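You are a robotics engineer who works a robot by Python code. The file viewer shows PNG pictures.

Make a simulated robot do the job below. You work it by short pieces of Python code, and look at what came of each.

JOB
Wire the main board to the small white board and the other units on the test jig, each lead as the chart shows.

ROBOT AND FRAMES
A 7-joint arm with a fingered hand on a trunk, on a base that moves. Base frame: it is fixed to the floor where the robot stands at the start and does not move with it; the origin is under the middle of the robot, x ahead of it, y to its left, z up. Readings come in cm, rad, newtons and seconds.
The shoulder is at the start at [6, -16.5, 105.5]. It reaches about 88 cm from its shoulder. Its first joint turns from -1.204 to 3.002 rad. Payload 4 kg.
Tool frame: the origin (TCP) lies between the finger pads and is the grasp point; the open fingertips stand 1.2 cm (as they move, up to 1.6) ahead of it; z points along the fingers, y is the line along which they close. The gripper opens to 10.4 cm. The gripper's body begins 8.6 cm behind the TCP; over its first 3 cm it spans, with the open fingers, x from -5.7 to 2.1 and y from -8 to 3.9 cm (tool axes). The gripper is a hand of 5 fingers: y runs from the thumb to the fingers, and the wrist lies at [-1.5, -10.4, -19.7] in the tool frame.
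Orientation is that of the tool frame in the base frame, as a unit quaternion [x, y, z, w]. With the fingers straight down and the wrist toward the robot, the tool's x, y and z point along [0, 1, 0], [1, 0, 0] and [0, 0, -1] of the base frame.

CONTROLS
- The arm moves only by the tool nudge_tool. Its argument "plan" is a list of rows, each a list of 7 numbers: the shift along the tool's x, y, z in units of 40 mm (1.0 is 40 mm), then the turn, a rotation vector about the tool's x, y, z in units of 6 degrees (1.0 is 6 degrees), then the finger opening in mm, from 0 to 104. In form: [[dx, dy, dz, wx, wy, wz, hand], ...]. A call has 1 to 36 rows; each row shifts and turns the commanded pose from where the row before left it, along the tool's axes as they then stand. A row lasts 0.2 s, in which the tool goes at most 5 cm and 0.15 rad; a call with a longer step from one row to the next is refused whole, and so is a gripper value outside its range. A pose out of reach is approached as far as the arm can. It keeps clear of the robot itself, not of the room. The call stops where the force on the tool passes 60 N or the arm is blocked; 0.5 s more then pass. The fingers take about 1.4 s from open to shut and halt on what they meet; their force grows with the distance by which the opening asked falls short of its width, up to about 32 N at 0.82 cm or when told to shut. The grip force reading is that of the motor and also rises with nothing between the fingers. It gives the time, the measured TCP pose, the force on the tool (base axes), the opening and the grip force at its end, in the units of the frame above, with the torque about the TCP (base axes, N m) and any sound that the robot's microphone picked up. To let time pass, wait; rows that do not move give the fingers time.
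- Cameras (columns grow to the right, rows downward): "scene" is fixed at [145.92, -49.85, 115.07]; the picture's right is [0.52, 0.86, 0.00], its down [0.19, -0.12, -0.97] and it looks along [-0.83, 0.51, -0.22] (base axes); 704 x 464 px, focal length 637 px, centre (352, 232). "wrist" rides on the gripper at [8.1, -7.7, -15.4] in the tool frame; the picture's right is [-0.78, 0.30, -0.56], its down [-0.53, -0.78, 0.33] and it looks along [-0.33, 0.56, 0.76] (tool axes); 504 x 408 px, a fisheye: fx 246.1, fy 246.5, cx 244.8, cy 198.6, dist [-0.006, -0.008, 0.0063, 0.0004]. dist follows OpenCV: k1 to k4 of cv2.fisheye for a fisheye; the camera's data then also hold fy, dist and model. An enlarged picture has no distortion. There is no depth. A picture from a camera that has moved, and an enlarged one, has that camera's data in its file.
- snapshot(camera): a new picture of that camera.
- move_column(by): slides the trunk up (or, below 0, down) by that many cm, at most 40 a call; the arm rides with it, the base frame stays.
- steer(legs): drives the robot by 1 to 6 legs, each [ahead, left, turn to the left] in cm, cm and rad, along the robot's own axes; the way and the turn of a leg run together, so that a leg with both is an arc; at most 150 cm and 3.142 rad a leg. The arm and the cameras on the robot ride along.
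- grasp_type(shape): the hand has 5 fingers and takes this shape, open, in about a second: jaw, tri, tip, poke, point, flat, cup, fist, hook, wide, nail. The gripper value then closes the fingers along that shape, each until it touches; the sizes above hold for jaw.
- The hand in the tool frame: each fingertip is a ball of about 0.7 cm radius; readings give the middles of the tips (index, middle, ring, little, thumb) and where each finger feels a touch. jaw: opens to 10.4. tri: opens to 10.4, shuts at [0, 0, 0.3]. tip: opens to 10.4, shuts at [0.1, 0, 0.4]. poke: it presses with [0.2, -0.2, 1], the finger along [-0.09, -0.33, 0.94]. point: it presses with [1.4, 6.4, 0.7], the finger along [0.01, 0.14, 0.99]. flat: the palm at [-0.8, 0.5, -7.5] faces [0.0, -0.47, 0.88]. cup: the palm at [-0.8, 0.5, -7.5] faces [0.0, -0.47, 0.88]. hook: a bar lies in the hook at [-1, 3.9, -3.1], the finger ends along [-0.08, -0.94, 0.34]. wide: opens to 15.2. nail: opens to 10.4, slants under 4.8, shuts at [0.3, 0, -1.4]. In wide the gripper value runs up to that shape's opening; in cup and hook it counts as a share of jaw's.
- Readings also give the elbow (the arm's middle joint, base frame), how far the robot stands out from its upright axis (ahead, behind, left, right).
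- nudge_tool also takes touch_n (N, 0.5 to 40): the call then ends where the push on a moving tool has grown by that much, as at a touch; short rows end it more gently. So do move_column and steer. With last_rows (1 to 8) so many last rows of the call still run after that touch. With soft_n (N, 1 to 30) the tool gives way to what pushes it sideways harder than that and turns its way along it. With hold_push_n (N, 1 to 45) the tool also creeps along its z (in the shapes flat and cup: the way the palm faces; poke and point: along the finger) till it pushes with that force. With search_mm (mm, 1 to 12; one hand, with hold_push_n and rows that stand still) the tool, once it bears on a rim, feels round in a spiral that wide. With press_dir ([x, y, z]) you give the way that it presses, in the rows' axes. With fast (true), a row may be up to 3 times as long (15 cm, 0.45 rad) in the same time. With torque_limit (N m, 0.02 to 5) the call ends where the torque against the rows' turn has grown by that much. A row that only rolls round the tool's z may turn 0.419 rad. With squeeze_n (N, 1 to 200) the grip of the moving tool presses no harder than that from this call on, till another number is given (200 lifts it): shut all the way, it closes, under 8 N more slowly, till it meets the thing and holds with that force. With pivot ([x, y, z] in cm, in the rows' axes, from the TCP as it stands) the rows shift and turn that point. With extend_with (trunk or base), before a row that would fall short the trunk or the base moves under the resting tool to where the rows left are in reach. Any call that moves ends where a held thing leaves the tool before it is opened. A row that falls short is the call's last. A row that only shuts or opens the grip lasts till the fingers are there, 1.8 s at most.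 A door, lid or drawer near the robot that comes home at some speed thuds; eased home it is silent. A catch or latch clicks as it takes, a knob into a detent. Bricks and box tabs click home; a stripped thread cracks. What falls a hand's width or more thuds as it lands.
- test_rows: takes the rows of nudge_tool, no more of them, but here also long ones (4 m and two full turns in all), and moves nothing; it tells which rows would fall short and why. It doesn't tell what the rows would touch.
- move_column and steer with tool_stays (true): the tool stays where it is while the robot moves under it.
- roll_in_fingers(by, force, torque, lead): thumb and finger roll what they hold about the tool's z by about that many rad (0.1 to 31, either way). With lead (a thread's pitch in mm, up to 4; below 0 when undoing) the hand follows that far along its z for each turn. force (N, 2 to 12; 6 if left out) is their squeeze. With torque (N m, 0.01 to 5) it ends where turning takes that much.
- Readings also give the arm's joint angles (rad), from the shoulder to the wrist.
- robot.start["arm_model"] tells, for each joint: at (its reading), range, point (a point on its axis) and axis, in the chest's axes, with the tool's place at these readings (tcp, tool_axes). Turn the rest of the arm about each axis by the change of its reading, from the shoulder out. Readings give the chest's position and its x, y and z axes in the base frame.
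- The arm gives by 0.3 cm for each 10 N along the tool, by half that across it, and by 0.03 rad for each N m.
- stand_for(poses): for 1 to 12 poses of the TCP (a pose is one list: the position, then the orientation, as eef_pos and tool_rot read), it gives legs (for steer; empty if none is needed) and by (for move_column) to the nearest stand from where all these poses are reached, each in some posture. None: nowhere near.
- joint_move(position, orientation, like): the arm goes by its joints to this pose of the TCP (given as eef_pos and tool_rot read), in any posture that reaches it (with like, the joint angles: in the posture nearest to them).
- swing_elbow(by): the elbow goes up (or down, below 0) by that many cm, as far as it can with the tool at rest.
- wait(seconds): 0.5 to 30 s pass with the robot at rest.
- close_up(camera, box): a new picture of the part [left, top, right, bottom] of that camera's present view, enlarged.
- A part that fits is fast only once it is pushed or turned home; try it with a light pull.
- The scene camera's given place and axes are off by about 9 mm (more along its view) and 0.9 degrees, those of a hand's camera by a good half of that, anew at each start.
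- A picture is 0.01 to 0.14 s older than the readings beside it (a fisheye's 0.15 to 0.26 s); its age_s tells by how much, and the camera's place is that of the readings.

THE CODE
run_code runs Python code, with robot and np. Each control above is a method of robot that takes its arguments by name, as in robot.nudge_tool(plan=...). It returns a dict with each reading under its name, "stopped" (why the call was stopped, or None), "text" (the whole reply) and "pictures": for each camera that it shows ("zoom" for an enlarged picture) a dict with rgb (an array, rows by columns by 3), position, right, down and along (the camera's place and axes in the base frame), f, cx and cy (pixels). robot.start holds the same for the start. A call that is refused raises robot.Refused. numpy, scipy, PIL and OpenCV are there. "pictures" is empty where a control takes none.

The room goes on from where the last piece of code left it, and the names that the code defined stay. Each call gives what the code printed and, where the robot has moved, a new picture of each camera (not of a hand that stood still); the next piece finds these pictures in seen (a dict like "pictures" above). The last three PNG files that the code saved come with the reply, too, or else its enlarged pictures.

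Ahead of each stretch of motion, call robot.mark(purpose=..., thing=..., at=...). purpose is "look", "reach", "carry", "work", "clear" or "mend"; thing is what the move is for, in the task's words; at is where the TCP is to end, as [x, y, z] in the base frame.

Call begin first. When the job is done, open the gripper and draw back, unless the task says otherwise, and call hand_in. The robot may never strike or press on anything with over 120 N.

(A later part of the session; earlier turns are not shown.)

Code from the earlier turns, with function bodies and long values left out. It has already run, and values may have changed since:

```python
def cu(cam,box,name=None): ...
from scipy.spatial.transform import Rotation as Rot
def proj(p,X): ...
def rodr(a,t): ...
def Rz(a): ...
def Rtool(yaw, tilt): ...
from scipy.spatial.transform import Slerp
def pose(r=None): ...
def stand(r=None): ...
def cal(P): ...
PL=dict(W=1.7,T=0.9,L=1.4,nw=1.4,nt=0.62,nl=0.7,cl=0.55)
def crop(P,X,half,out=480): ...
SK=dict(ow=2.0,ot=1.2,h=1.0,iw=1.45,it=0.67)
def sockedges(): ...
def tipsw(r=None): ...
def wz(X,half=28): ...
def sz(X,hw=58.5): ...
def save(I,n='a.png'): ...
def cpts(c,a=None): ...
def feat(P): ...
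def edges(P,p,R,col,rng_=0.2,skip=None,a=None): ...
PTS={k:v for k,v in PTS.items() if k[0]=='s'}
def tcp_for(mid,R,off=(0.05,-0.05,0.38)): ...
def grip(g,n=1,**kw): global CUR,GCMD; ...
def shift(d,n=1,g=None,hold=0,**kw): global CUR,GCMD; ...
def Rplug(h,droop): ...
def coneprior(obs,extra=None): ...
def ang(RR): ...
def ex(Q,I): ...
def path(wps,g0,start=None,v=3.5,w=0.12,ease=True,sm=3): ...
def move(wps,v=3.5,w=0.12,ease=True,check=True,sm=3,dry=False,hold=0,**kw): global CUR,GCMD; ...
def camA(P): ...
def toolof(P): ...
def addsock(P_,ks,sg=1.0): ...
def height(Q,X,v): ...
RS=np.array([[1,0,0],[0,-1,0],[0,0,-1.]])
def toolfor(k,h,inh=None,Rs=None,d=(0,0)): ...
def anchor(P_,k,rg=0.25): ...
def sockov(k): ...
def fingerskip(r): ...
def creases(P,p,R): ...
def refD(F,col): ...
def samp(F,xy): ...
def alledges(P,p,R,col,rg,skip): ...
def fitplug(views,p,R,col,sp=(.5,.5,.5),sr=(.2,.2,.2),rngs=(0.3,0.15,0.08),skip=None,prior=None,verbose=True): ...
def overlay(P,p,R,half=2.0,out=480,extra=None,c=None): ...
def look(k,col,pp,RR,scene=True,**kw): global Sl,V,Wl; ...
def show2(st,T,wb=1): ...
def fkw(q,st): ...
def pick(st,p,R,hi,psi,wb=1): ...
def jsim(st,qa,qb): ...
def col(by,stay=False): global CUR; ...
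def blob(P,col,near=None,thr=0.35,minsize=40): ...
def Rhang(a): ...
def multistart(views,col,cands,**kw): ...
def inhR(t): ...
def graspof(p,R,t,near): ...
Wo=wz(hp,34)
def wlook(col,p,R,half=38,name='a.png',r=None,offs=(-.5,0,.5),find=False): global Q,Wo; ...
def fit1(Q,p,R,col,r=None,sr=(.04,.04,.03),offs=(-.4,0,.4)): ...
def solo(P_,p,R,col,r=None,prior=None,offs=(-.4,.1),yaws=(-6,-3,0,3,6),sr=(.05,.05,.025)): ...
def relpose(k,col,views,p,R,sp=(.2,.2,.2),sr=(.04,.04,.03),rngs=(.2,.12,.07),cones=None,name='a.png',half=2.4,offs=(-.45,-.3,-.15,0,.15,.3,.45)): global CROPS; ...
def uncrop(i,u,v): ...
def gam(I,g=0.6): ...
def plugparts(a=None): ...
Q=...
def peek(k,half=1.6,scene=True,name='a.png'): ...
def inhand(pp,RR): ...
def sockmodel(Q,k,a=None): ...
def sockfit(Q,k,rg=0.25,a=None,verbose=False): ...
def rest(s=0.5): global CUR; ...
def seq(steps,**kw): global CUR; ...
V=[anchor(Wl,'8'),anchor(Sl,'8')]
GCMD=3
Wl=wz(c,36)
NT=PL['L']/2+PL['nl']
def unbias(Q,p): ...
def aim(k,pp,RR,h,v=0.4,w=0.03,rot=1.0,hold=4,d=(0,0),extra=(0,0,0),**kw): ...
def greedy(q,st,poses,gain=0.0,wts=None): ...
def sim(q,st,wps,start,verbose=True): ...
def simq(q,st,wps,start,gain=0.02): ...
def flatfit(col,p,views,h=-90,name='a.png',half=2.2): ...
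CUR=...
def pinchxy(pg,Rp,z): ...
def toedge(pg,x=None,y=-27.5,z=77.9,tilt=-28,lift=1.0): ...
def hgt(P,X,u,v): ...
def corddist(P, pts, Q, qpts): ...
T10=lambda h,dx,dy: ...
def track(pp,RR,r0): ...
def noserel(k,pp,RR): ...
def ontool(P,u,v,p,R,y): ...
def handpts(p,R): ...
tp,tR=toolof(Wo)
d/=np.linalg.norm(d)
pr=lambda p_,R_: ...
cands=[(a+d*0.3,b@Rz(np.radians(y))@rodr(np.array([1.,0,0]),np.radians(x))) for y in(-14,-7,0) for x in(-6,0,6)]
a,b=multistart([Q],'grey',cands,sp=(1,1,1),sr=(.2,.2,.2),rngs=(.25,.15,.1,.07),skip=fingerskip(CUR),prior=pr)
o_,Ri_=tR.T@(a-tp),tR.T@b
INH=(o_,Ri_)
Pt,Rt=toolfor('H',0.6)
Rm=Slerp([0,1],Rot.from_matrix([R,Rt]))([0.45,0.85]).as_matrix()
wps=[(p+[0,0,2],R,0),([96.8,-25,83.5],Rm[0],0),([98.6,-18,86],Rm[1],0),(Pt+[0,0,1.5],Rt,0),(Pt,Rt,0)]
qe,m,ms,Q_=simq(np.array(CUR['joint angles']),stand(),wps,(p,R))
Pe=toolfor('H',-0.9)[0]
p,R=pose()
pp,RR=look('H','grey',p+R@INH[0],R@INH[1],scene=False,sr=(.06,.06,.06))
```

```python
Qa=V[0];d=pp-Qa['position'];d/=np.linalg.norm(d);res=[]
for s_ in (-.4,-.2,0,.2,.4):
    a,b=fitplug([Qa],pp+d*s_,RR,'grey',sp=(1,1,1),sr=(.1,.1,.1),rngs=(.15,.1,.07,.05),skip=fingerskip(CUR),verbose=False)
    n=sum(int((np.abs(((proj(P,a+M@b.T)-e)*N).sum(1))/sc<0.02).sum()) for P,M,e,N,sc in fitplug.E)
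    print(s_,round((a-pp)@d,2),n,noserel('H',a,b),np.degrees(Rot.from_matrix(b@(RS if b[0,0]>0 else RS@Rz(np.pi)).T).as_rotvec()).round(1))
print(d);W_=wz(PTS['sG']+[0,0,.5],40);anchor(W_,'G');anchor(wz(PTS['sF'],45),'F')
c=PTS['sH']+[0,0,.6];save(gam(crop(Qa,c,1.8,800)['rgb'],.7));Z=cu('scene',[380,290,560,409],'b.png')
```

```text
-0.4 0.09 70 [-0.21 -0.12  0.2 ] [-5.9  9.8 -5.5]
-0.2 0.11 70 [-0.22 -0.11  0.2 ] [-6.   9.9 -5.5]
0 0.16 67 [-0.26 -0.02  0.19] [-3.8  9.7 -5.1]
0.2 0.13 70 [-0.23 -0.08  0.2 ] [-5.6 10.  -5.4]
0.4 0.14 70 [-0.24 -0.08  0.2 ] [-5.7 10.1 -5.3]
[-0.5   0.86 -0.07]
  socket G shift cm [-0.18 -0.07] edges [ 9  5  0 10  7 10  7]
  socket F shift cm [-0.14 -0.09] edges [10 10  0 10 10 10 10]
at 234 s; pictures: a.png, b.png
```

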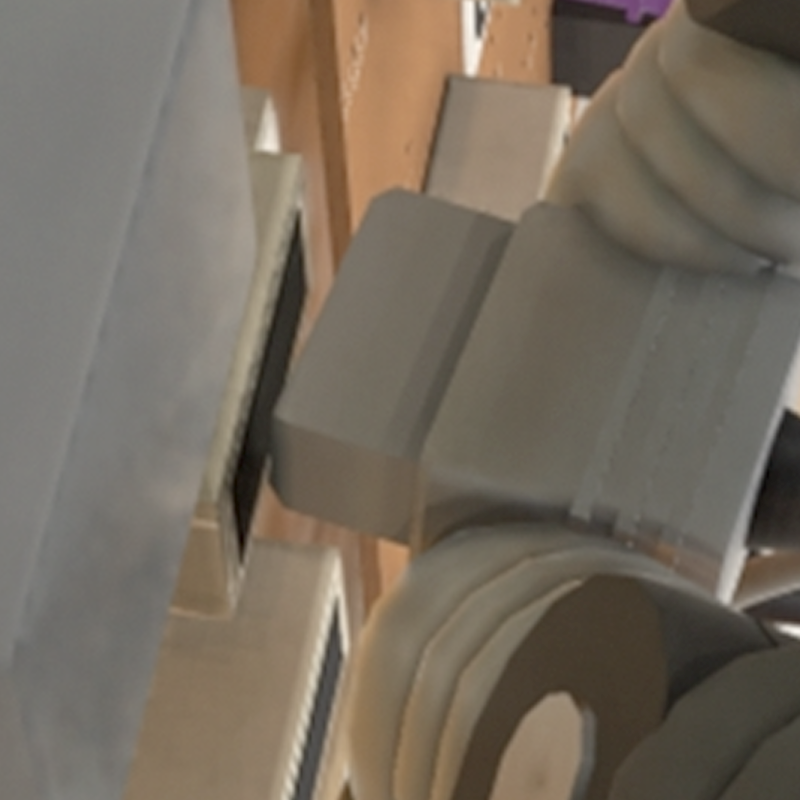

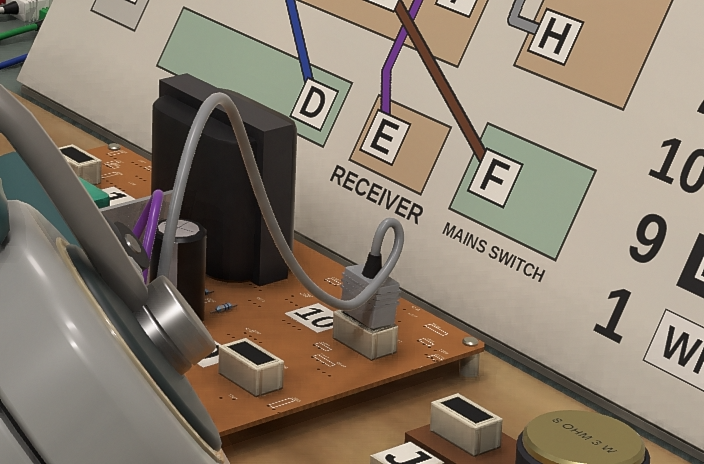

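```python
pp,RR=a-d*0.08,b
robot.mark(purpose='work',thing='grey plug into socket H',at=[99.4,-14.2,81.8])
pp,RR=aim('H',pp,RR,0.3,d=(-0.02,0),extra=(-1.7,1.0,0),w=0.04)
def look1(k,col,pp,RR,alt=None,ynom=None,half=1.8,sr=(.08,.08,.08)):
    """wrist only: depth from the in-hand prior and from the size"""
    global V,Wl
    c=(pp+PTS['s'+k])/2;Wl=wz(c,40);Qa=anchor(Wl,k);V=[Qa]
    d=pp-Qa['position'];d/=np.linalg.norm(d);sk=fingerskip(CUR);Rs=RS if RR[0,0]>0 else RS@Rz(np.pi)
    a,b=fitplug([Qa],pp,RR,col,sp=(.4,.4,.4),sr=sr,rngs=(.35,.2,.1,.07),skip=sk,prior=lambda a,b:[(a-pp)@d/0.02],verbose=False)
    a2,b2=fitplug([Qa],a,b,col,sp=(1,1,1),sr=sr,rngs=(.15,.1,.07,.05),skip=sk,verbose=False)
    for n,x,y in(('prior depth',a,b),('size depth',a2,b2)):print(n,noserel(k,x,y),np.degrees(Rot.from_matrix(y@Rs.T).as_rotvec()).round(1),'in tool',inhand(x,y)[0])
    t=np.array(CUR['fingertips']);print('tips',t[0],t[4],'ray',d)
    c=PTS['s'+k]+[0,0,.7];save(np.hstack([overlay(Qa,a,b,half,600,sockov(k),c=c),gam(crop(Qa,c,half,600)['rgb'],.7)]))
    return a,b2,a2
pp,RR,pp_s=look1('H','grey',pp,RR)
```

```text
t 235.6 pos [99.24, -14.02, 83.33] rot [0.677, -0.558, -0.372, -0.304] F [-0.2, 0.0, 0.7] T [0.01, -0.04, -0.01] gap 1.12 grip 17.6 stopped None
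    ['mean force: [-0.09, 0.13, 0.27]', 'touch: [[0.36, 0.85, 0.36], -, -, -, [0.34, -0.86, 0.4]]', "joints allow a turn about the tool's z of: [3.491, -1.571]"]
  socket H shift cm [0.2 0. ] edges [ 5 10  0 10 10 10 10]
prior depth [-0.03 -0.04  0.23] [-2.  -0.4  0.7] in tool [ 0.35 -0.01  0.31]
size depth [-0.1   0.07  0.21] [-0.8 -0.1  1.3] in tool [0.31 0.04 0.4 ]
tips [0.29 1.16 0.41] [ 0.36 -1.35  0.33] ray [-0.56  0.82 -0.11]
at 236 s; pictures: scene, wrist, a.png
```

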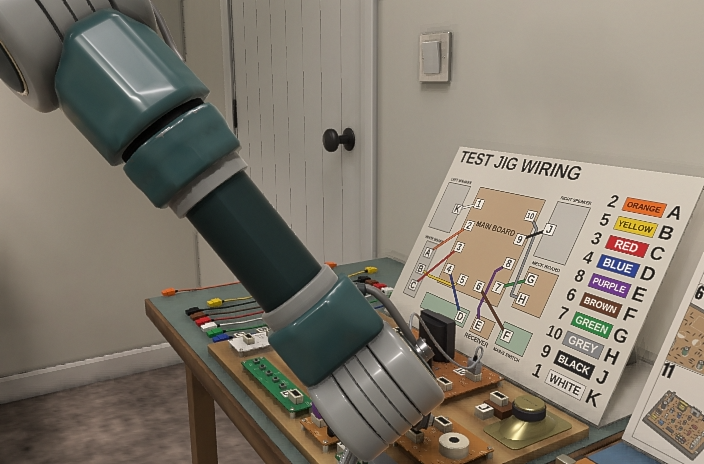

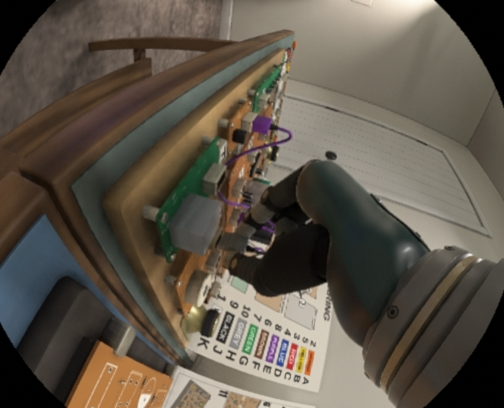

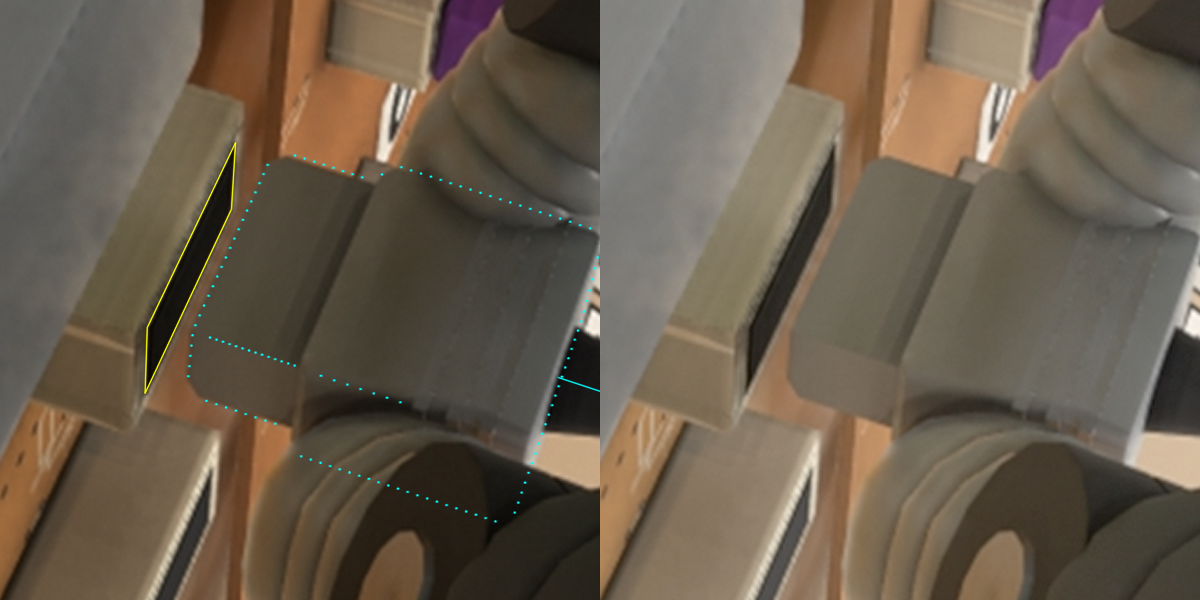

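```python
c=PTS['sH']+[0,0,.6];Sl=cal(sz(c));save(np.hstack([overlay(Sl,pp,RR,3,600,sockov('H'),c=c),gam(crop(Sl,c,3,600)['rgb'],.7)]))
```

```text
at 236 s; pictures: a.png
```

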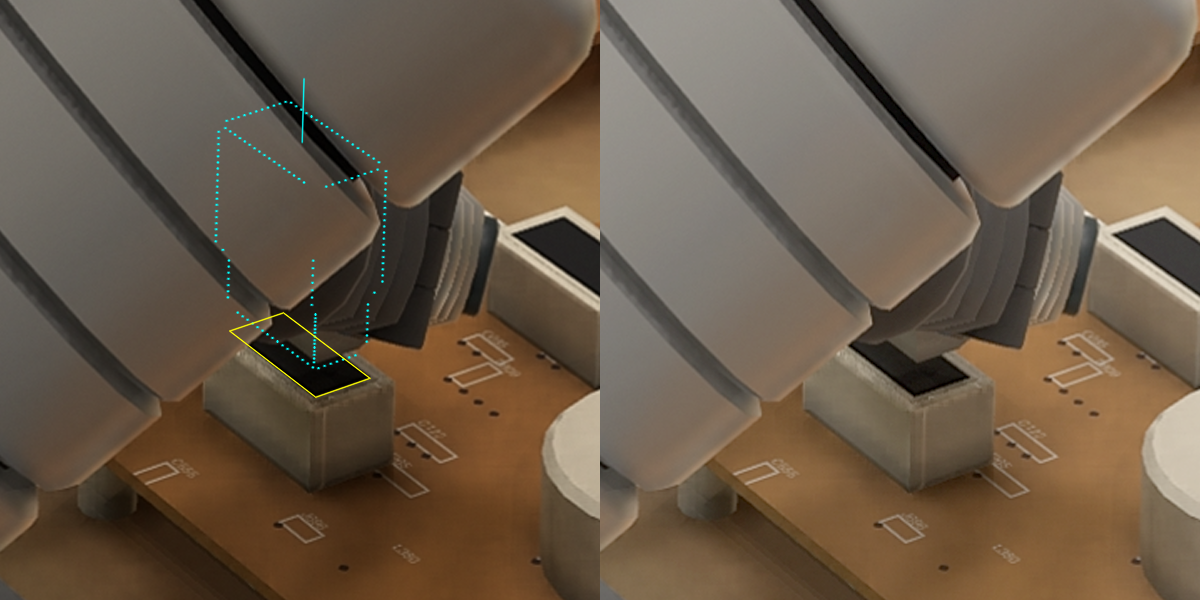

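```python
c=PTS['sH']+[0.5,-.1,.1];Sa=anchor(Sl,'H');C1=crop(Sa,c,0.9,600)
I1=gam(C1['rgb'],.5);I2=gam(overlay(Sa,pp,RR,0.9,600,sockov('H'),c=c),.5);save(np.hstack([I1,I2]))
d=pp-V[0]['position'];d/=np.linalg.norm(d);print(proj(C1,pp+RR[:,2]*NT+[.705,-.33,0]),proj(C1,pp+d*0.1+RR[:,2]*NT+[.705,-.33,0]),proj(C1,PTS['sH']+[.725,-.335,0]))
```

```text
socket H shift cm [ 0.1  -0.22] edges [ 9 10  0  0  0  4  6]
[[268.37 308.56]] [[279.26 295.63]] [[280.53 386.67]]
at 236 s; pictures: a.png
```

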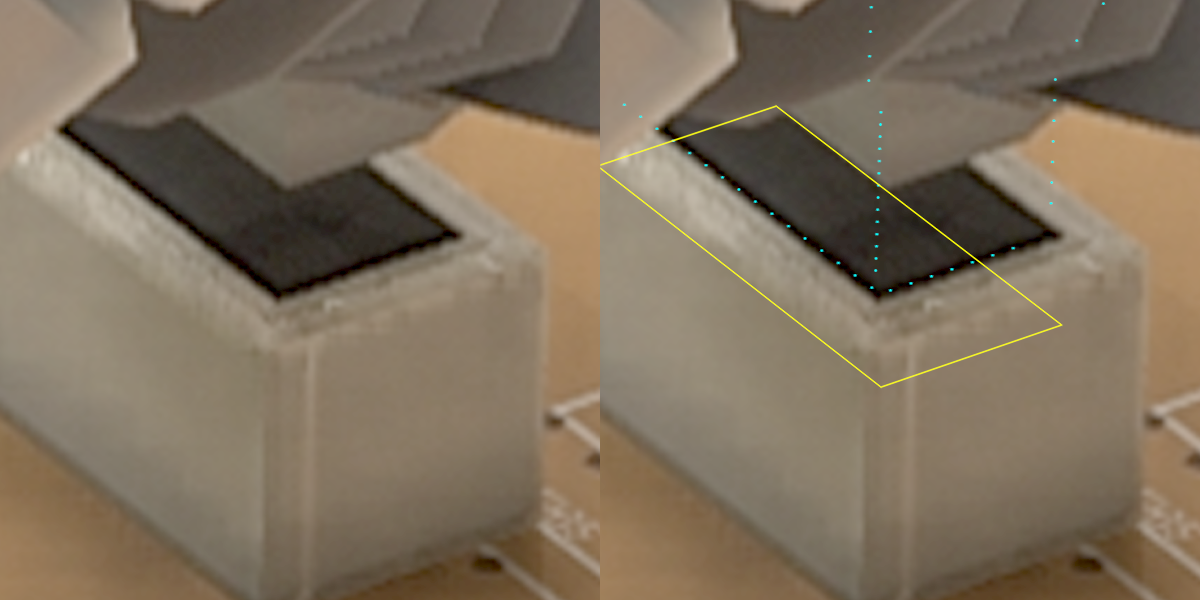

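```python
pp=pp+d*0.1;r0=CUR
shift([0.06,-0.04,-0.1],hold=3);pp,RR=track(pp,RR,r0);e=noserel('H',pp,RR);print(e)
if np.hypot(e[0]+.02,e[1])<0.1:
    r0=CUR;shift([(-e[0]-.02)*.7,-e[1]*.7,-0.65],n=4,hold=3,touch_n=4)
    if CUR['stopped']:rest()
    pp,RR=track(pp,RR,r0);print(noserel('H',pp,RR),CUR['fingertips'])
peek('H')
```

```text
t 236.6 pos [99.33, -14.14, 83.25] rot [0.677, -0.558, -0.372, -0.304] F [-0.3, -0.6, -0.1] T [0.0, -0.06, -0.01] gap 1.12 grip 18.0 stopped None
    ['mean force: [0.07, 0.08, -0.21]', 'touch: [[0.39, 0.91, 0.33], -, -, -, [0.27, -0.81, 0.34]]', "joints allow a turn about the tool's z of: [3.491, -1.571]"]
[-0.   -0.05  0.14]
t 238.2 pos [99.34, -13.96, 82.9] rot [0.677, -0.558, -0.372, -0.304] F [-0.4, -0.8, 0.6] T [-0.03, -0.01, 0.02] gap 1.12 grip 17.7 stopped stopped in row 5: the force on the tool changed by as much as was asked; the commanded pose now lies on the row's line, as far along as the tool got
    ['touch: [[0.39, 0.88, 0.29], -, -, -, [0.25, -0.81, 0.41]]', "joints allow a turn about the tool's z of: [3.491, -1.571]", "stopped in row 5: the force on the tool changed by as much as was asked; the commanded pose now lies on the row's line, as far along as the tool got"]
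t 238.7 pos [99.34, -13.97, 82.9] rot [0.677, -0.558, -0.372, -0.304] F [-1.8, 0.2, 1.5] T [-0.01, 0.04, 0.0] gap 1.12 grip 18.4 stopped None
    ['mean force: [-0.79, -0.07, 1.56]', 'touch: [[0.44, 0.88, 0.29], -, -, -, [0.23, -0.8, 0.39]]']
[ 0.01  0.12 -0.21] [[0.29, 1.16, 0.41], [-0.86, -0.29, -5.95], [-2.51, -0.46, -6.5], [-3.68, -0.66, -6.99], [0.16, -1.28, 0.34]]
at 239 s; pictures: scene, wrist, a.png
```

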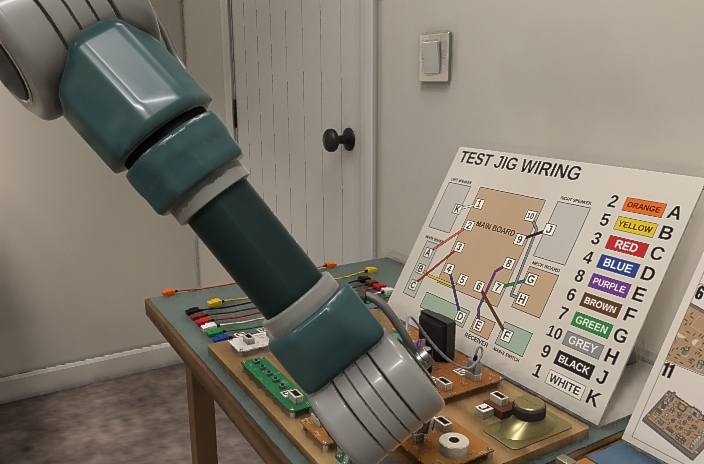

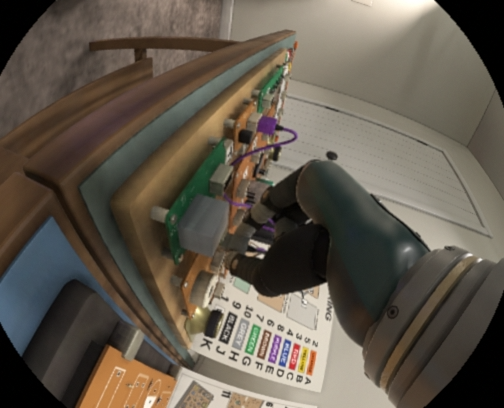

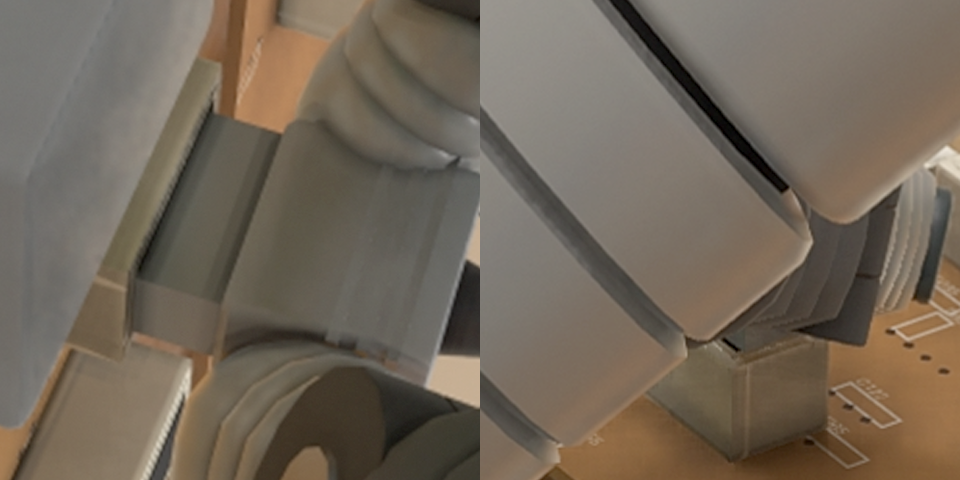

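```python
def push(dy=0.0,total=1.3,a1=5.5,a2=4.0,tn=13):
    p,R=pose();ax=R[:,2]*0.85-R[:,1]*0+np.array([0,0,0.]);ax=R[:,2]*0.9+R[:,0]*(-0.25);ax/=np.linalg.norm(ax)
    seq([([0.04,dy,-0.45],ax*a1,4),([0.03,0,-(total-0.45)],ax*a2,5),([0,0,0],None,3)],piv=np.array([0,0.15,-0.4]),touch_n=tn)
    if CUR['stopped']:rest()
    t=np.array(CUR['fingertips']);print('tips',t[0],t[4]);return ax
ax=push(dy=-0.08);print(ax);peek('H')
```

```text
t 241.2 pos [99.37, -14.11, 81.89] rot [0.636, -0.598, -0.412, -0.262] F [-0.5, -0.7, 11.8] T [0.0, -0.03, 0.04] gap 1.3 grip 18.3 stopped None
    ['mean force: [-0.33, -0.69, 11.74]', 'touch: [[0.05, 0.98, 0.26], -, -, -, [0.06, -0.73, 0.34]]', "joints allow a turn about the tool's z of: [3.316, -1.745]", 'heard: snap']
tips [0.06 1.26 0.4 ] [ 0.09 -1.19  0.21]
[-0.19  0.94 -0.29]
at 241 s; pictures: scene, wrist, a.png
```

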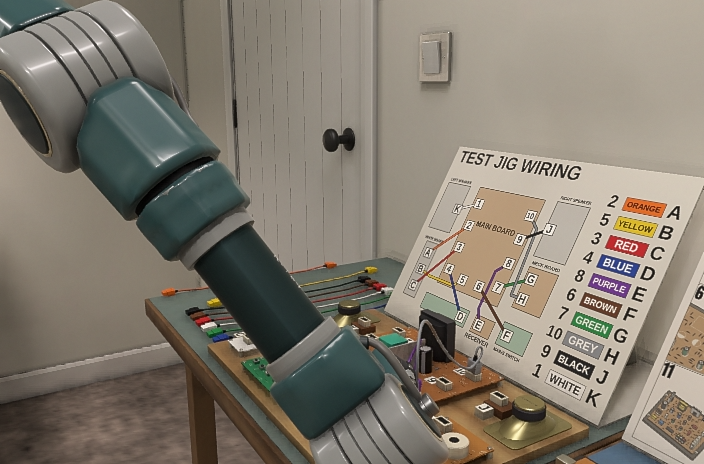

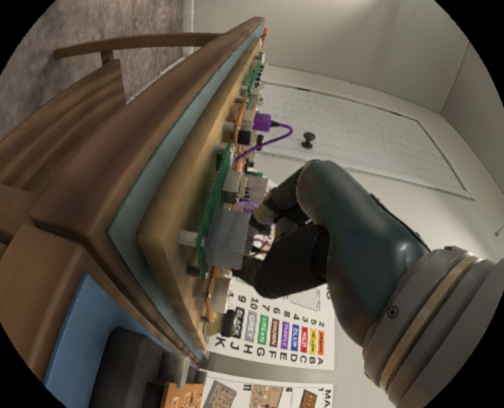

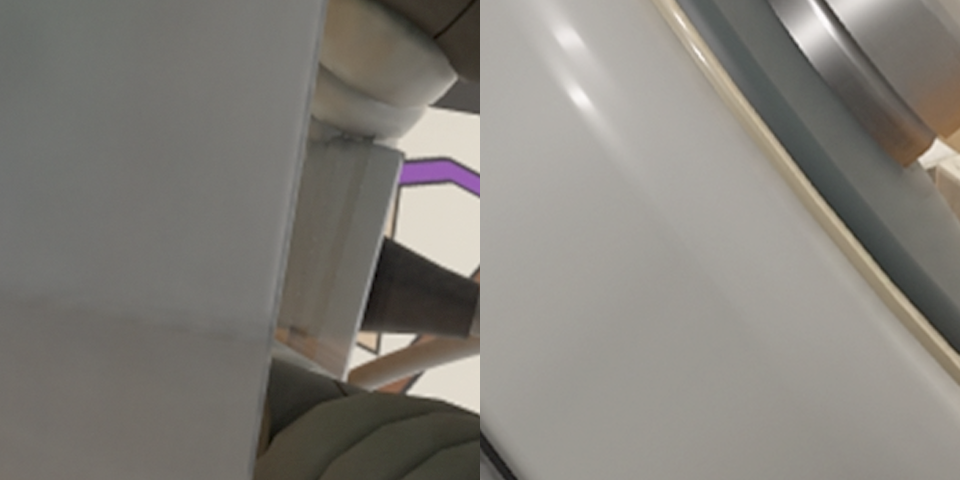

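```python
seq([([-0.05,0,0.8],-ax*7.5,4),([0,0,0],None,3)],piv=np.array([0,0.15,-0.3]))
f=CUR['mean force'][2];print(CUR['fingertips'][0],CUR['fingertips'][4])
if f>-1.5:
    shift([0,0,min(0.3,(f+2.3)/19)],n=1,hold=3)
peek('H')
```

```text
t 242.9 pos [99.36, -13.95, 82.25] rot [0.667, -0.567, -0.383, -0.295] F [-1.3, 0.5, 2.5] T [0.01, 0.0, -0.01] gap 1.31 grip 17.8 stopped None
    ['mean force: [-0.97, 0.94, 2.61]', 'touch: [[0.5, 0.84, 0.28], -, -, -, [0.25, -0.74, 0.31]]', "joints allow a turn about the tool's z of: [3.491, -1.571]"]
[0.52, 1.3, 0.43] [0.32, -1.22, 0.08]
t 243.8 pos [99.38, -13.93, 82.43] rot [0.667, -0.567, -0.382, -0.295] F [-1.2, 0.5, -1.7] T [0.02, 0.06, -0.05] gap 1.25 grip 18.0 stopped None
    ['mean force: [-2.18, 0.45, -1.67]', 'touch: [[0.54, 0.88, 0.24], -, -, -, [0.37, -0.72, 0.29]]', "joints allow a turn about the tool's z of: [3.491, -1.571]"]
at 244 s; pictures: scene, wrist, a.png
```

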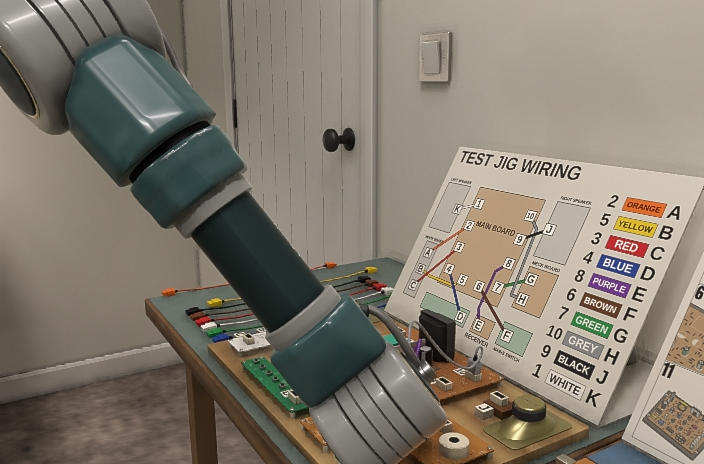

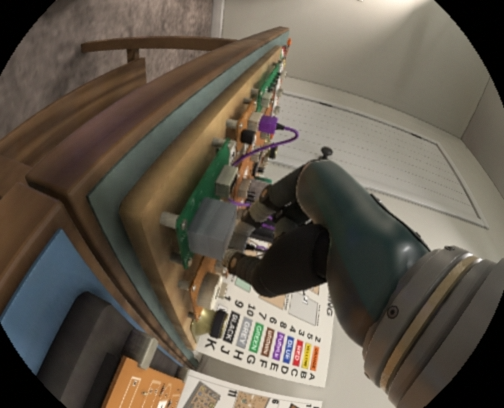

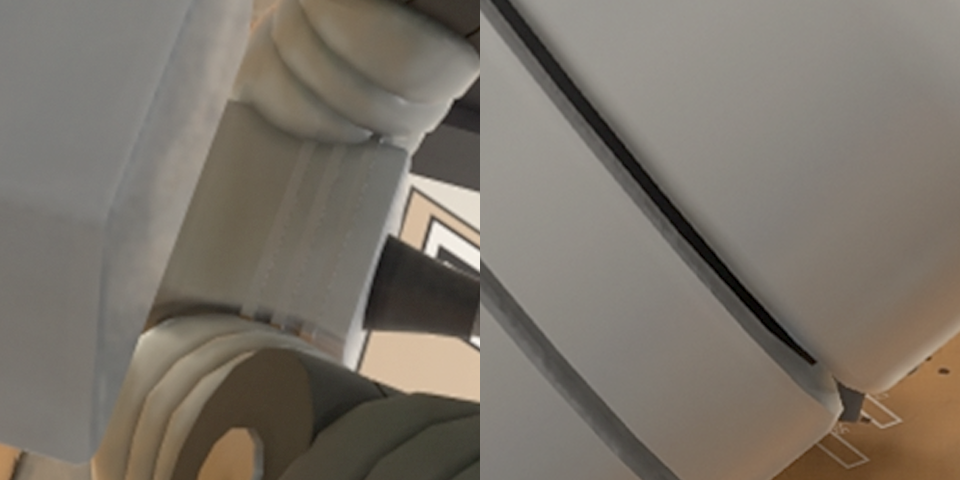

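```python
robot.mark(purpose='clear',thing='grey plug in socket H',at=[96,-21,93])
grip(23);p,R=pose()
wps=[(p-R[:,2]*3+[0,0,1.2],R,23),([97,-21,91],Rtool(184,48),23),([88,-19,99],Rtool(180,30),23),([70,-16,101],Rtool(180,0),23),([52,-18,94],Rtool(180,-28),23)]
for g_ in (0,.02,.05):print(simq(np.array(CUR['joint angles']),stand(),wps,(p,R),g_)[:3])
move(wps[:1],v=1.6,ease=False)
```

```text
t 245.3 pos [99.58, -13.98, 82.42] rot [0.667, -0.567, -0.382, -0.295] F [-0.1, 0.2, -0.8] T [-0.02, -0.02, 0.01] gap 2.12 grip 0.1 stopped None
    ['mean force: [-0.81, -0.07, -0.97]', "joints allow a turn about the tool's z of: [3.491, -1.571]"]
(array([ 1.1 ,  0.67, -1.41,  1.6 , -1.16,  1.22,  2.46]), np.float64(0.5372101480605984), np.float64(0.3181925722454064))
(array([ 1.03,  0.66, -1.32,  1.6 , -1.22,  1.27,  2.49]), np.float64(0.5156213526792182), np.float64(0.3155314279260435))
(array([ 0.99,  0.65, -1.26,  1.6 , -1.26,  1.3 ,  2.5 ]), np.float64(0.5024203626111321), np.float64(0.3142421813015398))
t 246.3 pos [99.91, -16.54, 85.25] rot [0.667, -0.568, -0.382, -0.295] F [0.2, 0.0, 0.1] T [0.01, 0.03, 0.0] gap 2.46 grip 0.1 stopped None
    ["joints allow a turn about the tool's z of: [3.491, -2.269]"]
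at 246 s; pictures: scene, wrist
```

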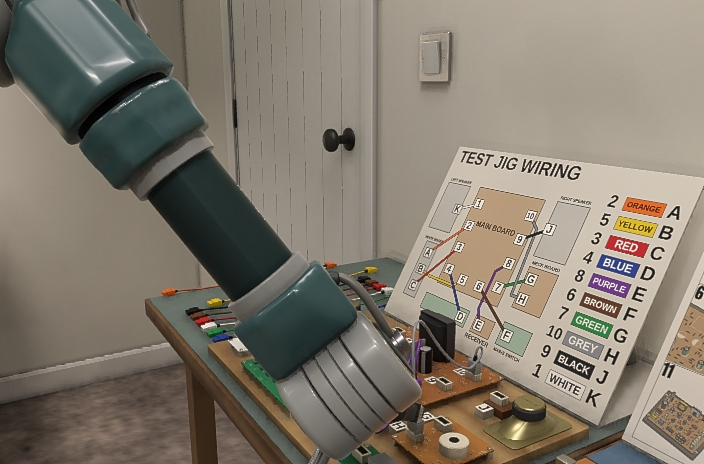

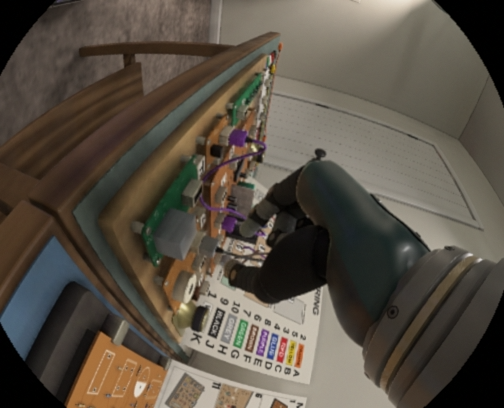

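```python
def seated(ks,name='a.png',half=1.8):
    ims=[]
    for k in ks:
        c=PTS['s'+k]+[0,0,.7];Q_=cal(sz(c));pl_=PTS['s'+k]+[0,0,PL['L']/2]
        ims.append(np.vstack([gam(crop(Q_,c,half,400)['rgb'],.7),gam(overlay(Q_,pl_,RS,half,400,sockov(k),c=c),.7)]))
    save(np.hstack(ims),name)
seated(['H','10']);c=PTS['sH']+[0,0,.7];save(gam(crop(cal(wz(c,30)),c,2,600)['rgb'],.7),'b.png');print(PL,SK)
```

```text
{'W': 1.62, 'T': 0.935, 'L': 1.39, 'nw': 1.41, 'nt': 0.66, 'nl': 0.69, 'cl': 0.7, 'bv': 0.06, 'tp': 0.06, 'tl': 0.11, 'tw': 0.05} {'ow': 1.85, 'ot': 1.05, 'h': 0.85, 'iw': 1.45, 'it': 0.67}
at 246 s; pictures: a.png, b.png
```

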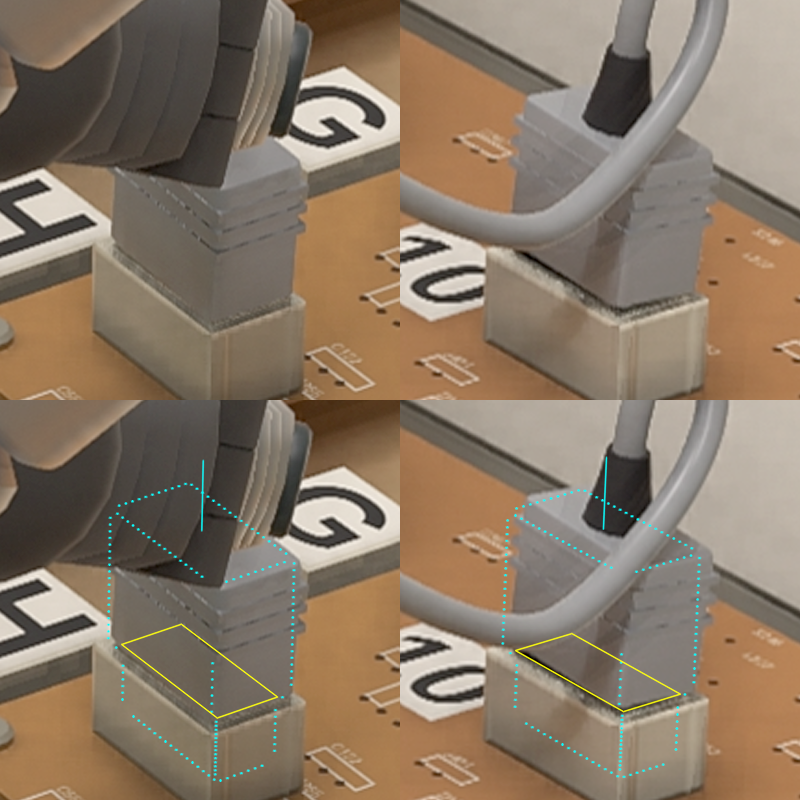

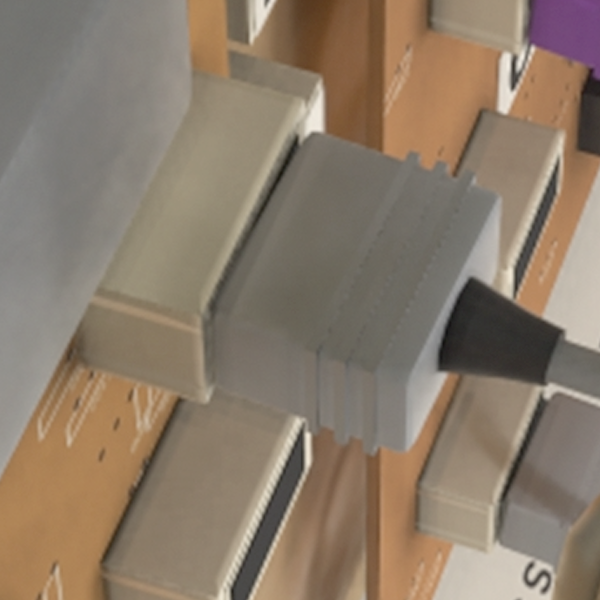

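```python
robot.mark(purpose='reach',thing='black lead, front plug',at=[46.8,-20.1,79.2])
Rp=Rtool(180,-36);pg=np.array([47.2,-20.4,78.43]);off=np.array([-0.45,0,0])
move([([97,-21,91],Rtool(184,48),23),([88,-19,99],Rtool(180,30),23),([70,-16,100],Rtool(180,0),23),([50,-19,90],Rtool(180,-30),23),(pinchxy(pg,Rp,84)+off,Rp,23),(pinchxy(pg,Rp,81.3)+off,Rp,23)],v=3.5,sm=4,hold=3)
print(CUR['joint angles'])
Wg=cal(wz(pg+[1.4,0,0],34));Sg=cal(sz(pg));save(np.hstack([gam(crop(Q_,pg+[1.4,0,0],3.5,600)['rgb'],.7) for Q_ in (Wg,Sg)]),'c.png')
Z=cu('scene',[280,310,514,464],'b.png')
```

```text
t 252.4 pos [46.59, -20.37, 81.21] rot [0.673, -0.671, 0.223, 0.217] F [0.1, 0.1, -0.1] T [0.02, -0.03, 0.0] gap 2.46 grip 0.0 stopped None
    ['mean force: [-0.18, 0.02, -0.01]', "joints allow a turn about the tool's z of: [0.524, -1.047]"]
[0.934, 0.429, -1.515, 1.246, -1.134, 1.164, 2.306]
at 252 s; pictures: scene, wrist, c.png, b.png
```

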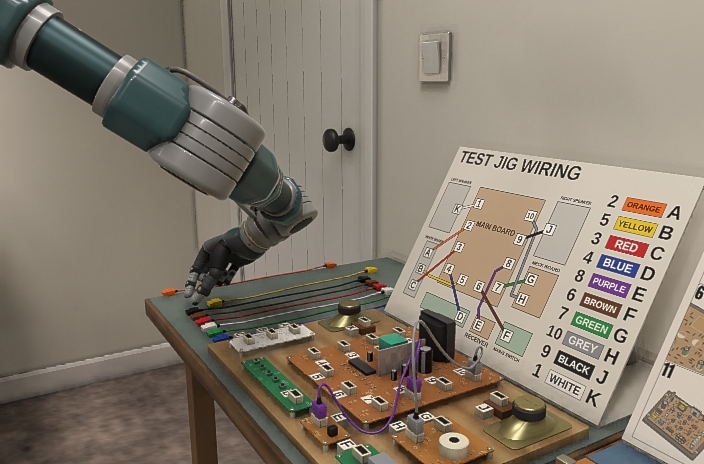

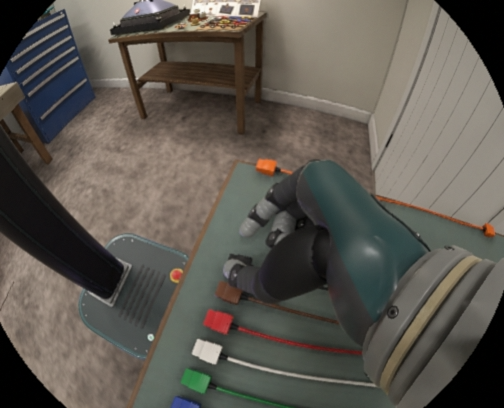

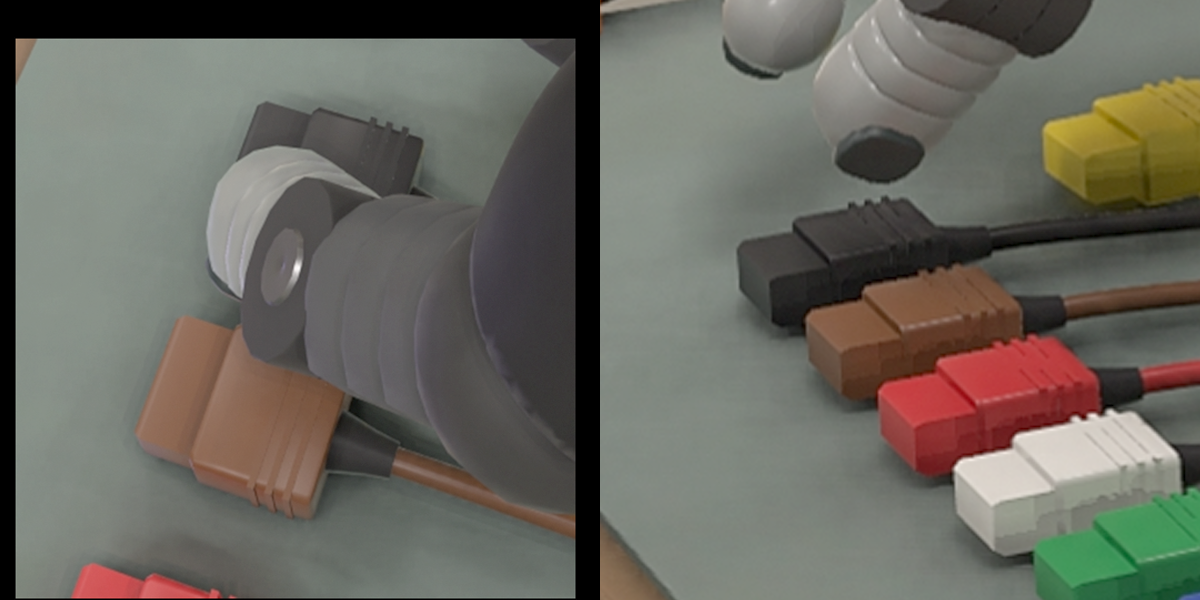

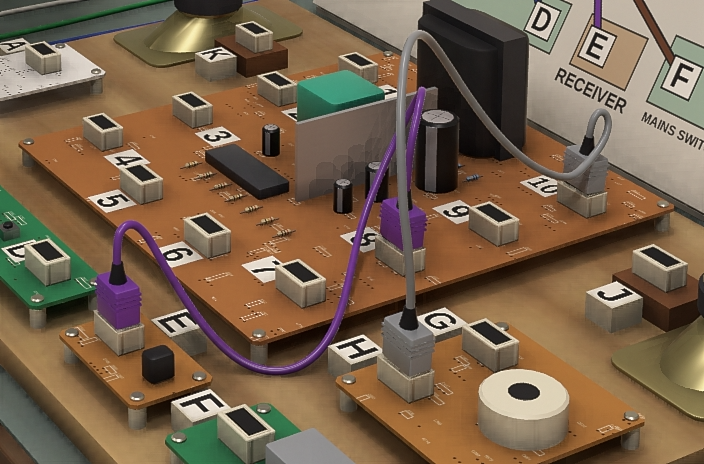

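```python
pg,Rg=flatfit('black',pg,[Wg,Sg],half=2.5);pb,Rb=flatfit('brown',[50,-20.4,78.43],[Wg,Sg],half=2.5,name='b.png');print(tipsw())
```

```text
best inliers 113
black [ 47.24 -20.32  78.43] droop 0.9 head -0.4 roll -0.2
best inliers 124
brown [ 49.93 -20.29  78.44] droop 0.3 head 0.7 roll -0.8
(array([ 44.81, -20.62,  80.93]), array([ 48.52, -20.57,  80.95]))
at 252 s; pictures: a.png, b.png
```

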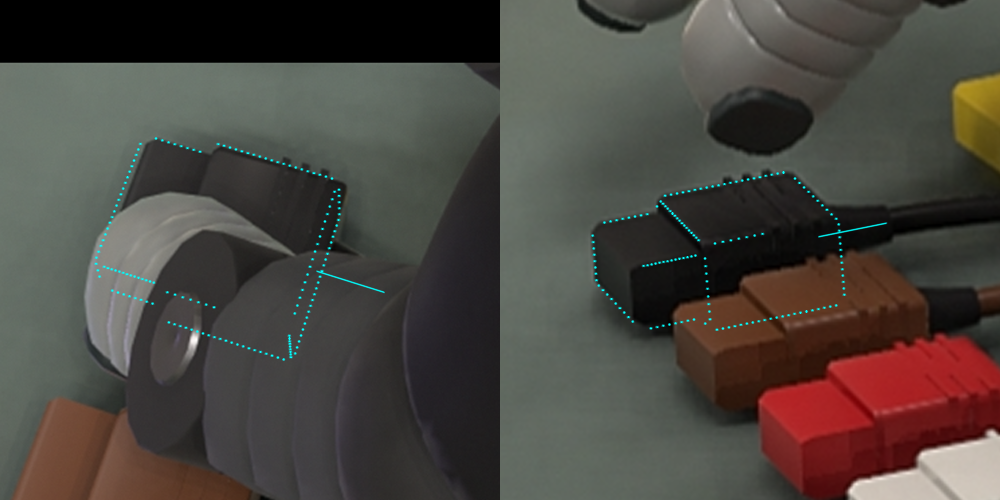

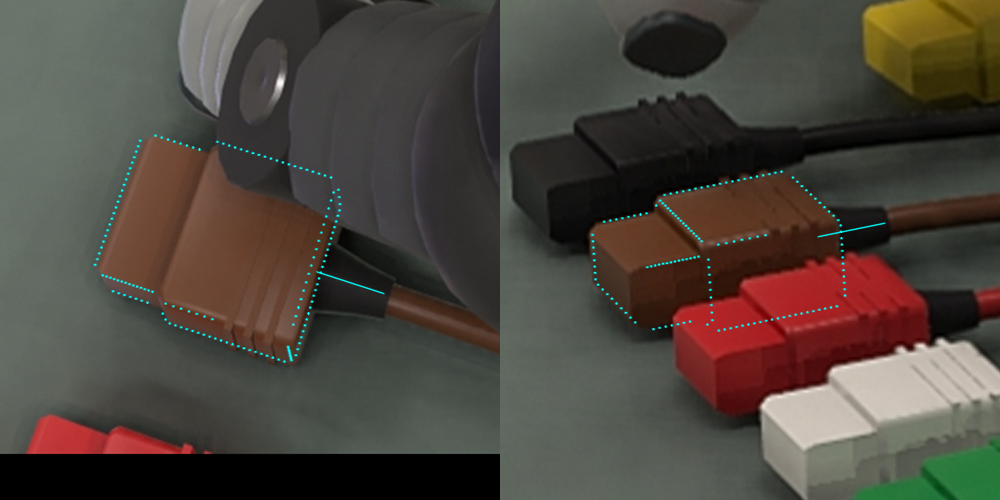

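```python
p,R=pose();i_,t_=tipsw()
def lowpinch(col_,pg,dx0,dx1,sq=12):
    p,R=pose();i_,t_=tipsw();dy=pg[1]+0.03-(i_[1]+t_[1])/2
    move([([p[0]+dx0,p[1]+dy,80.1],R,GCMD),([p[0]+dx0+dx1,p[1]+dy,79.1],R,GCMD)],v=0.4,ease=False,check=False,touch_n=2.5)
    p,R=pose();print(tipsw())
    if p[2]<79.4:
        grip(0,squeeze_n=sq);print(CUR['fingertips'][0],CUR['fingertips'][4])
    else:rest()
    save(np.hstack([gam(crop(cal(f(pg)),pg,3,500)['rgb'],.7) for f in (wz,sz)]))
lowpinch('black',pg,-0.03,-0.3)
```

```text
t 254.2 pos [46.54, -20.05, 79.63] rot [0.673, -0.671, 0.223, 0.217] F [1.0, 0.5, 2.4] T [0.0, -0.02, 0.04] gap 2.46 grip 0.0 stopped stopped in row 6: the force on the tool changed by as much as was asked; the commanded pose now lies on the row's line, as far along as the tool got
    ['touch: [-, -, -, -, [-0.24, -1.44, 0.71]]', "joints allow a turn about the tool's z of: [0.524, -0.873]", "stopped in row 6: the force on the tool changed by as much as was asked; the commanded pose now lies on the row's line, as far along as the tool got"]
(array([ 44.76, -20.3 ,  79.35]), array([ 48.46, -20.23,  79.42]))
t 254.7 pos [46.54, -20.07, 79.64] rot [0.673, -0.671, 0.224, 0.217] F [1.4, -0.5, 1.4] T [0.02, -0.04, -0.01] gap 2.39 grip 0.1 stopped None
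    ['mean force: [1.27, -0.08, 2.1]', 'touch: [-, -, -, -, [-0.24, -1.46, 0.69]]']
at 255 s; pictures: scene, wrist, a.png
```

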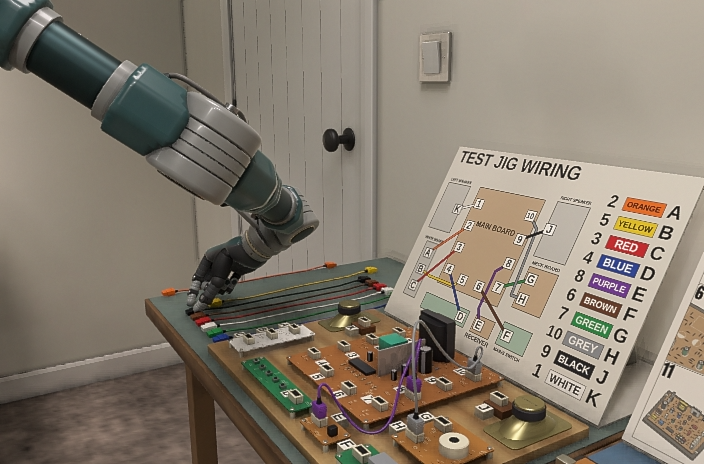

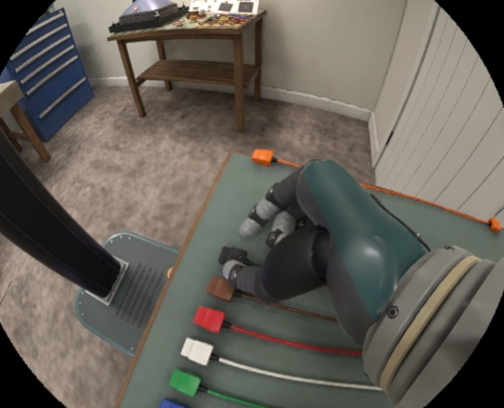

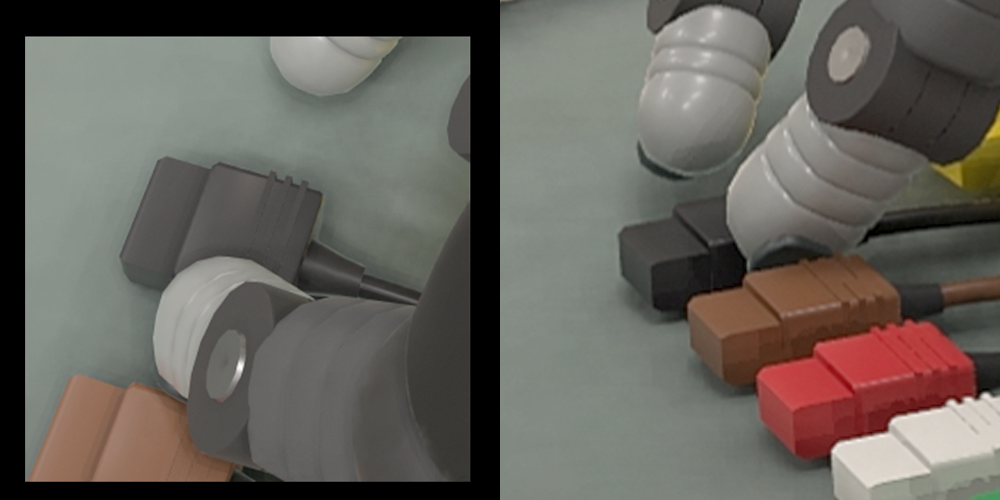

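```python
seq([([-0.1,0,0.15],None,1),([-0.5,0,0],None,2),([0.4,0,-0.1],None,2)])
p,R=pose();shift([0.0,0,79.08-p[2]],n=2,hold=1,touch_n=2.5)
p,R=pose();print(tipsw())
if p[2]<79.4:grip(0,squeeze_n=12);print(CUR['fingertips'][0],CUR['fingertips'][4])
else:rest()
save(np.hstack([gam(crop(cal(f(pg)),pg,3,500)['rgb'],.7) for f in (wz,sz)]))
```

```text
t 256.2 pos [46.34, -20.03, 79.58] rot [0.673, -0.671, 0.223, 0.217] F [-0.4, 1.0, -0.3] T [-0.01, -0.01, -0.03] gap 2.58 grip 0.1 stopped None
    ["joints allow a turn about the tool's z of: [0.524, -0.873]"]
t 257.6 pos [46.24, -19.81, 79.1] rot [0.673, -0.67, 0.223, 0.217] F [-0.9, -1.1, -0.3] T [0.0, -0.01, 0.01] gap 2.08 grip 12.3 stopped stopped in row 3: the force on the tool changed by as much as was asked; the commanded pose now lies on the row's line, as far along as the tool got
    ['touch: [[0.06, 0.8, 0.29], -, -, -, [-0.01, -0.8, 0.25]]', "joints allow a turn about the tool's z of: [0.524, -0.873]", "stopped in row 3: the force on the tool changed by as much as was asked; the commanded pose now lies on the row's line, as far along as the tool got"]
(array([ 44.93, -20.09,  78.89]), array([ 47.5 , -19.91,  78.89]))
t 258.3 pos [46.24, -19.8, 79.13] rot [0.673, -0.671, 0.223, 0.217] F [-0.5, 0.5, 0.7] T [0.0, 0.03, 0.0] gap 1.73 grip 12.5 stopped None
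    ['mean force: [-0.08, 0.32, 0.19]', 'touch: [[0.13, 0.85, 0.33], -, -, -, [-0.06, -0.8, 0.33]]', "joints allow a turn about the tool's z of: [0.524, -0.873]"]
[0.08, 1.16, 0.27] [-0.04, -1.26, 0.24]
at 258 s; pictures: scene, wrist, a.png
```

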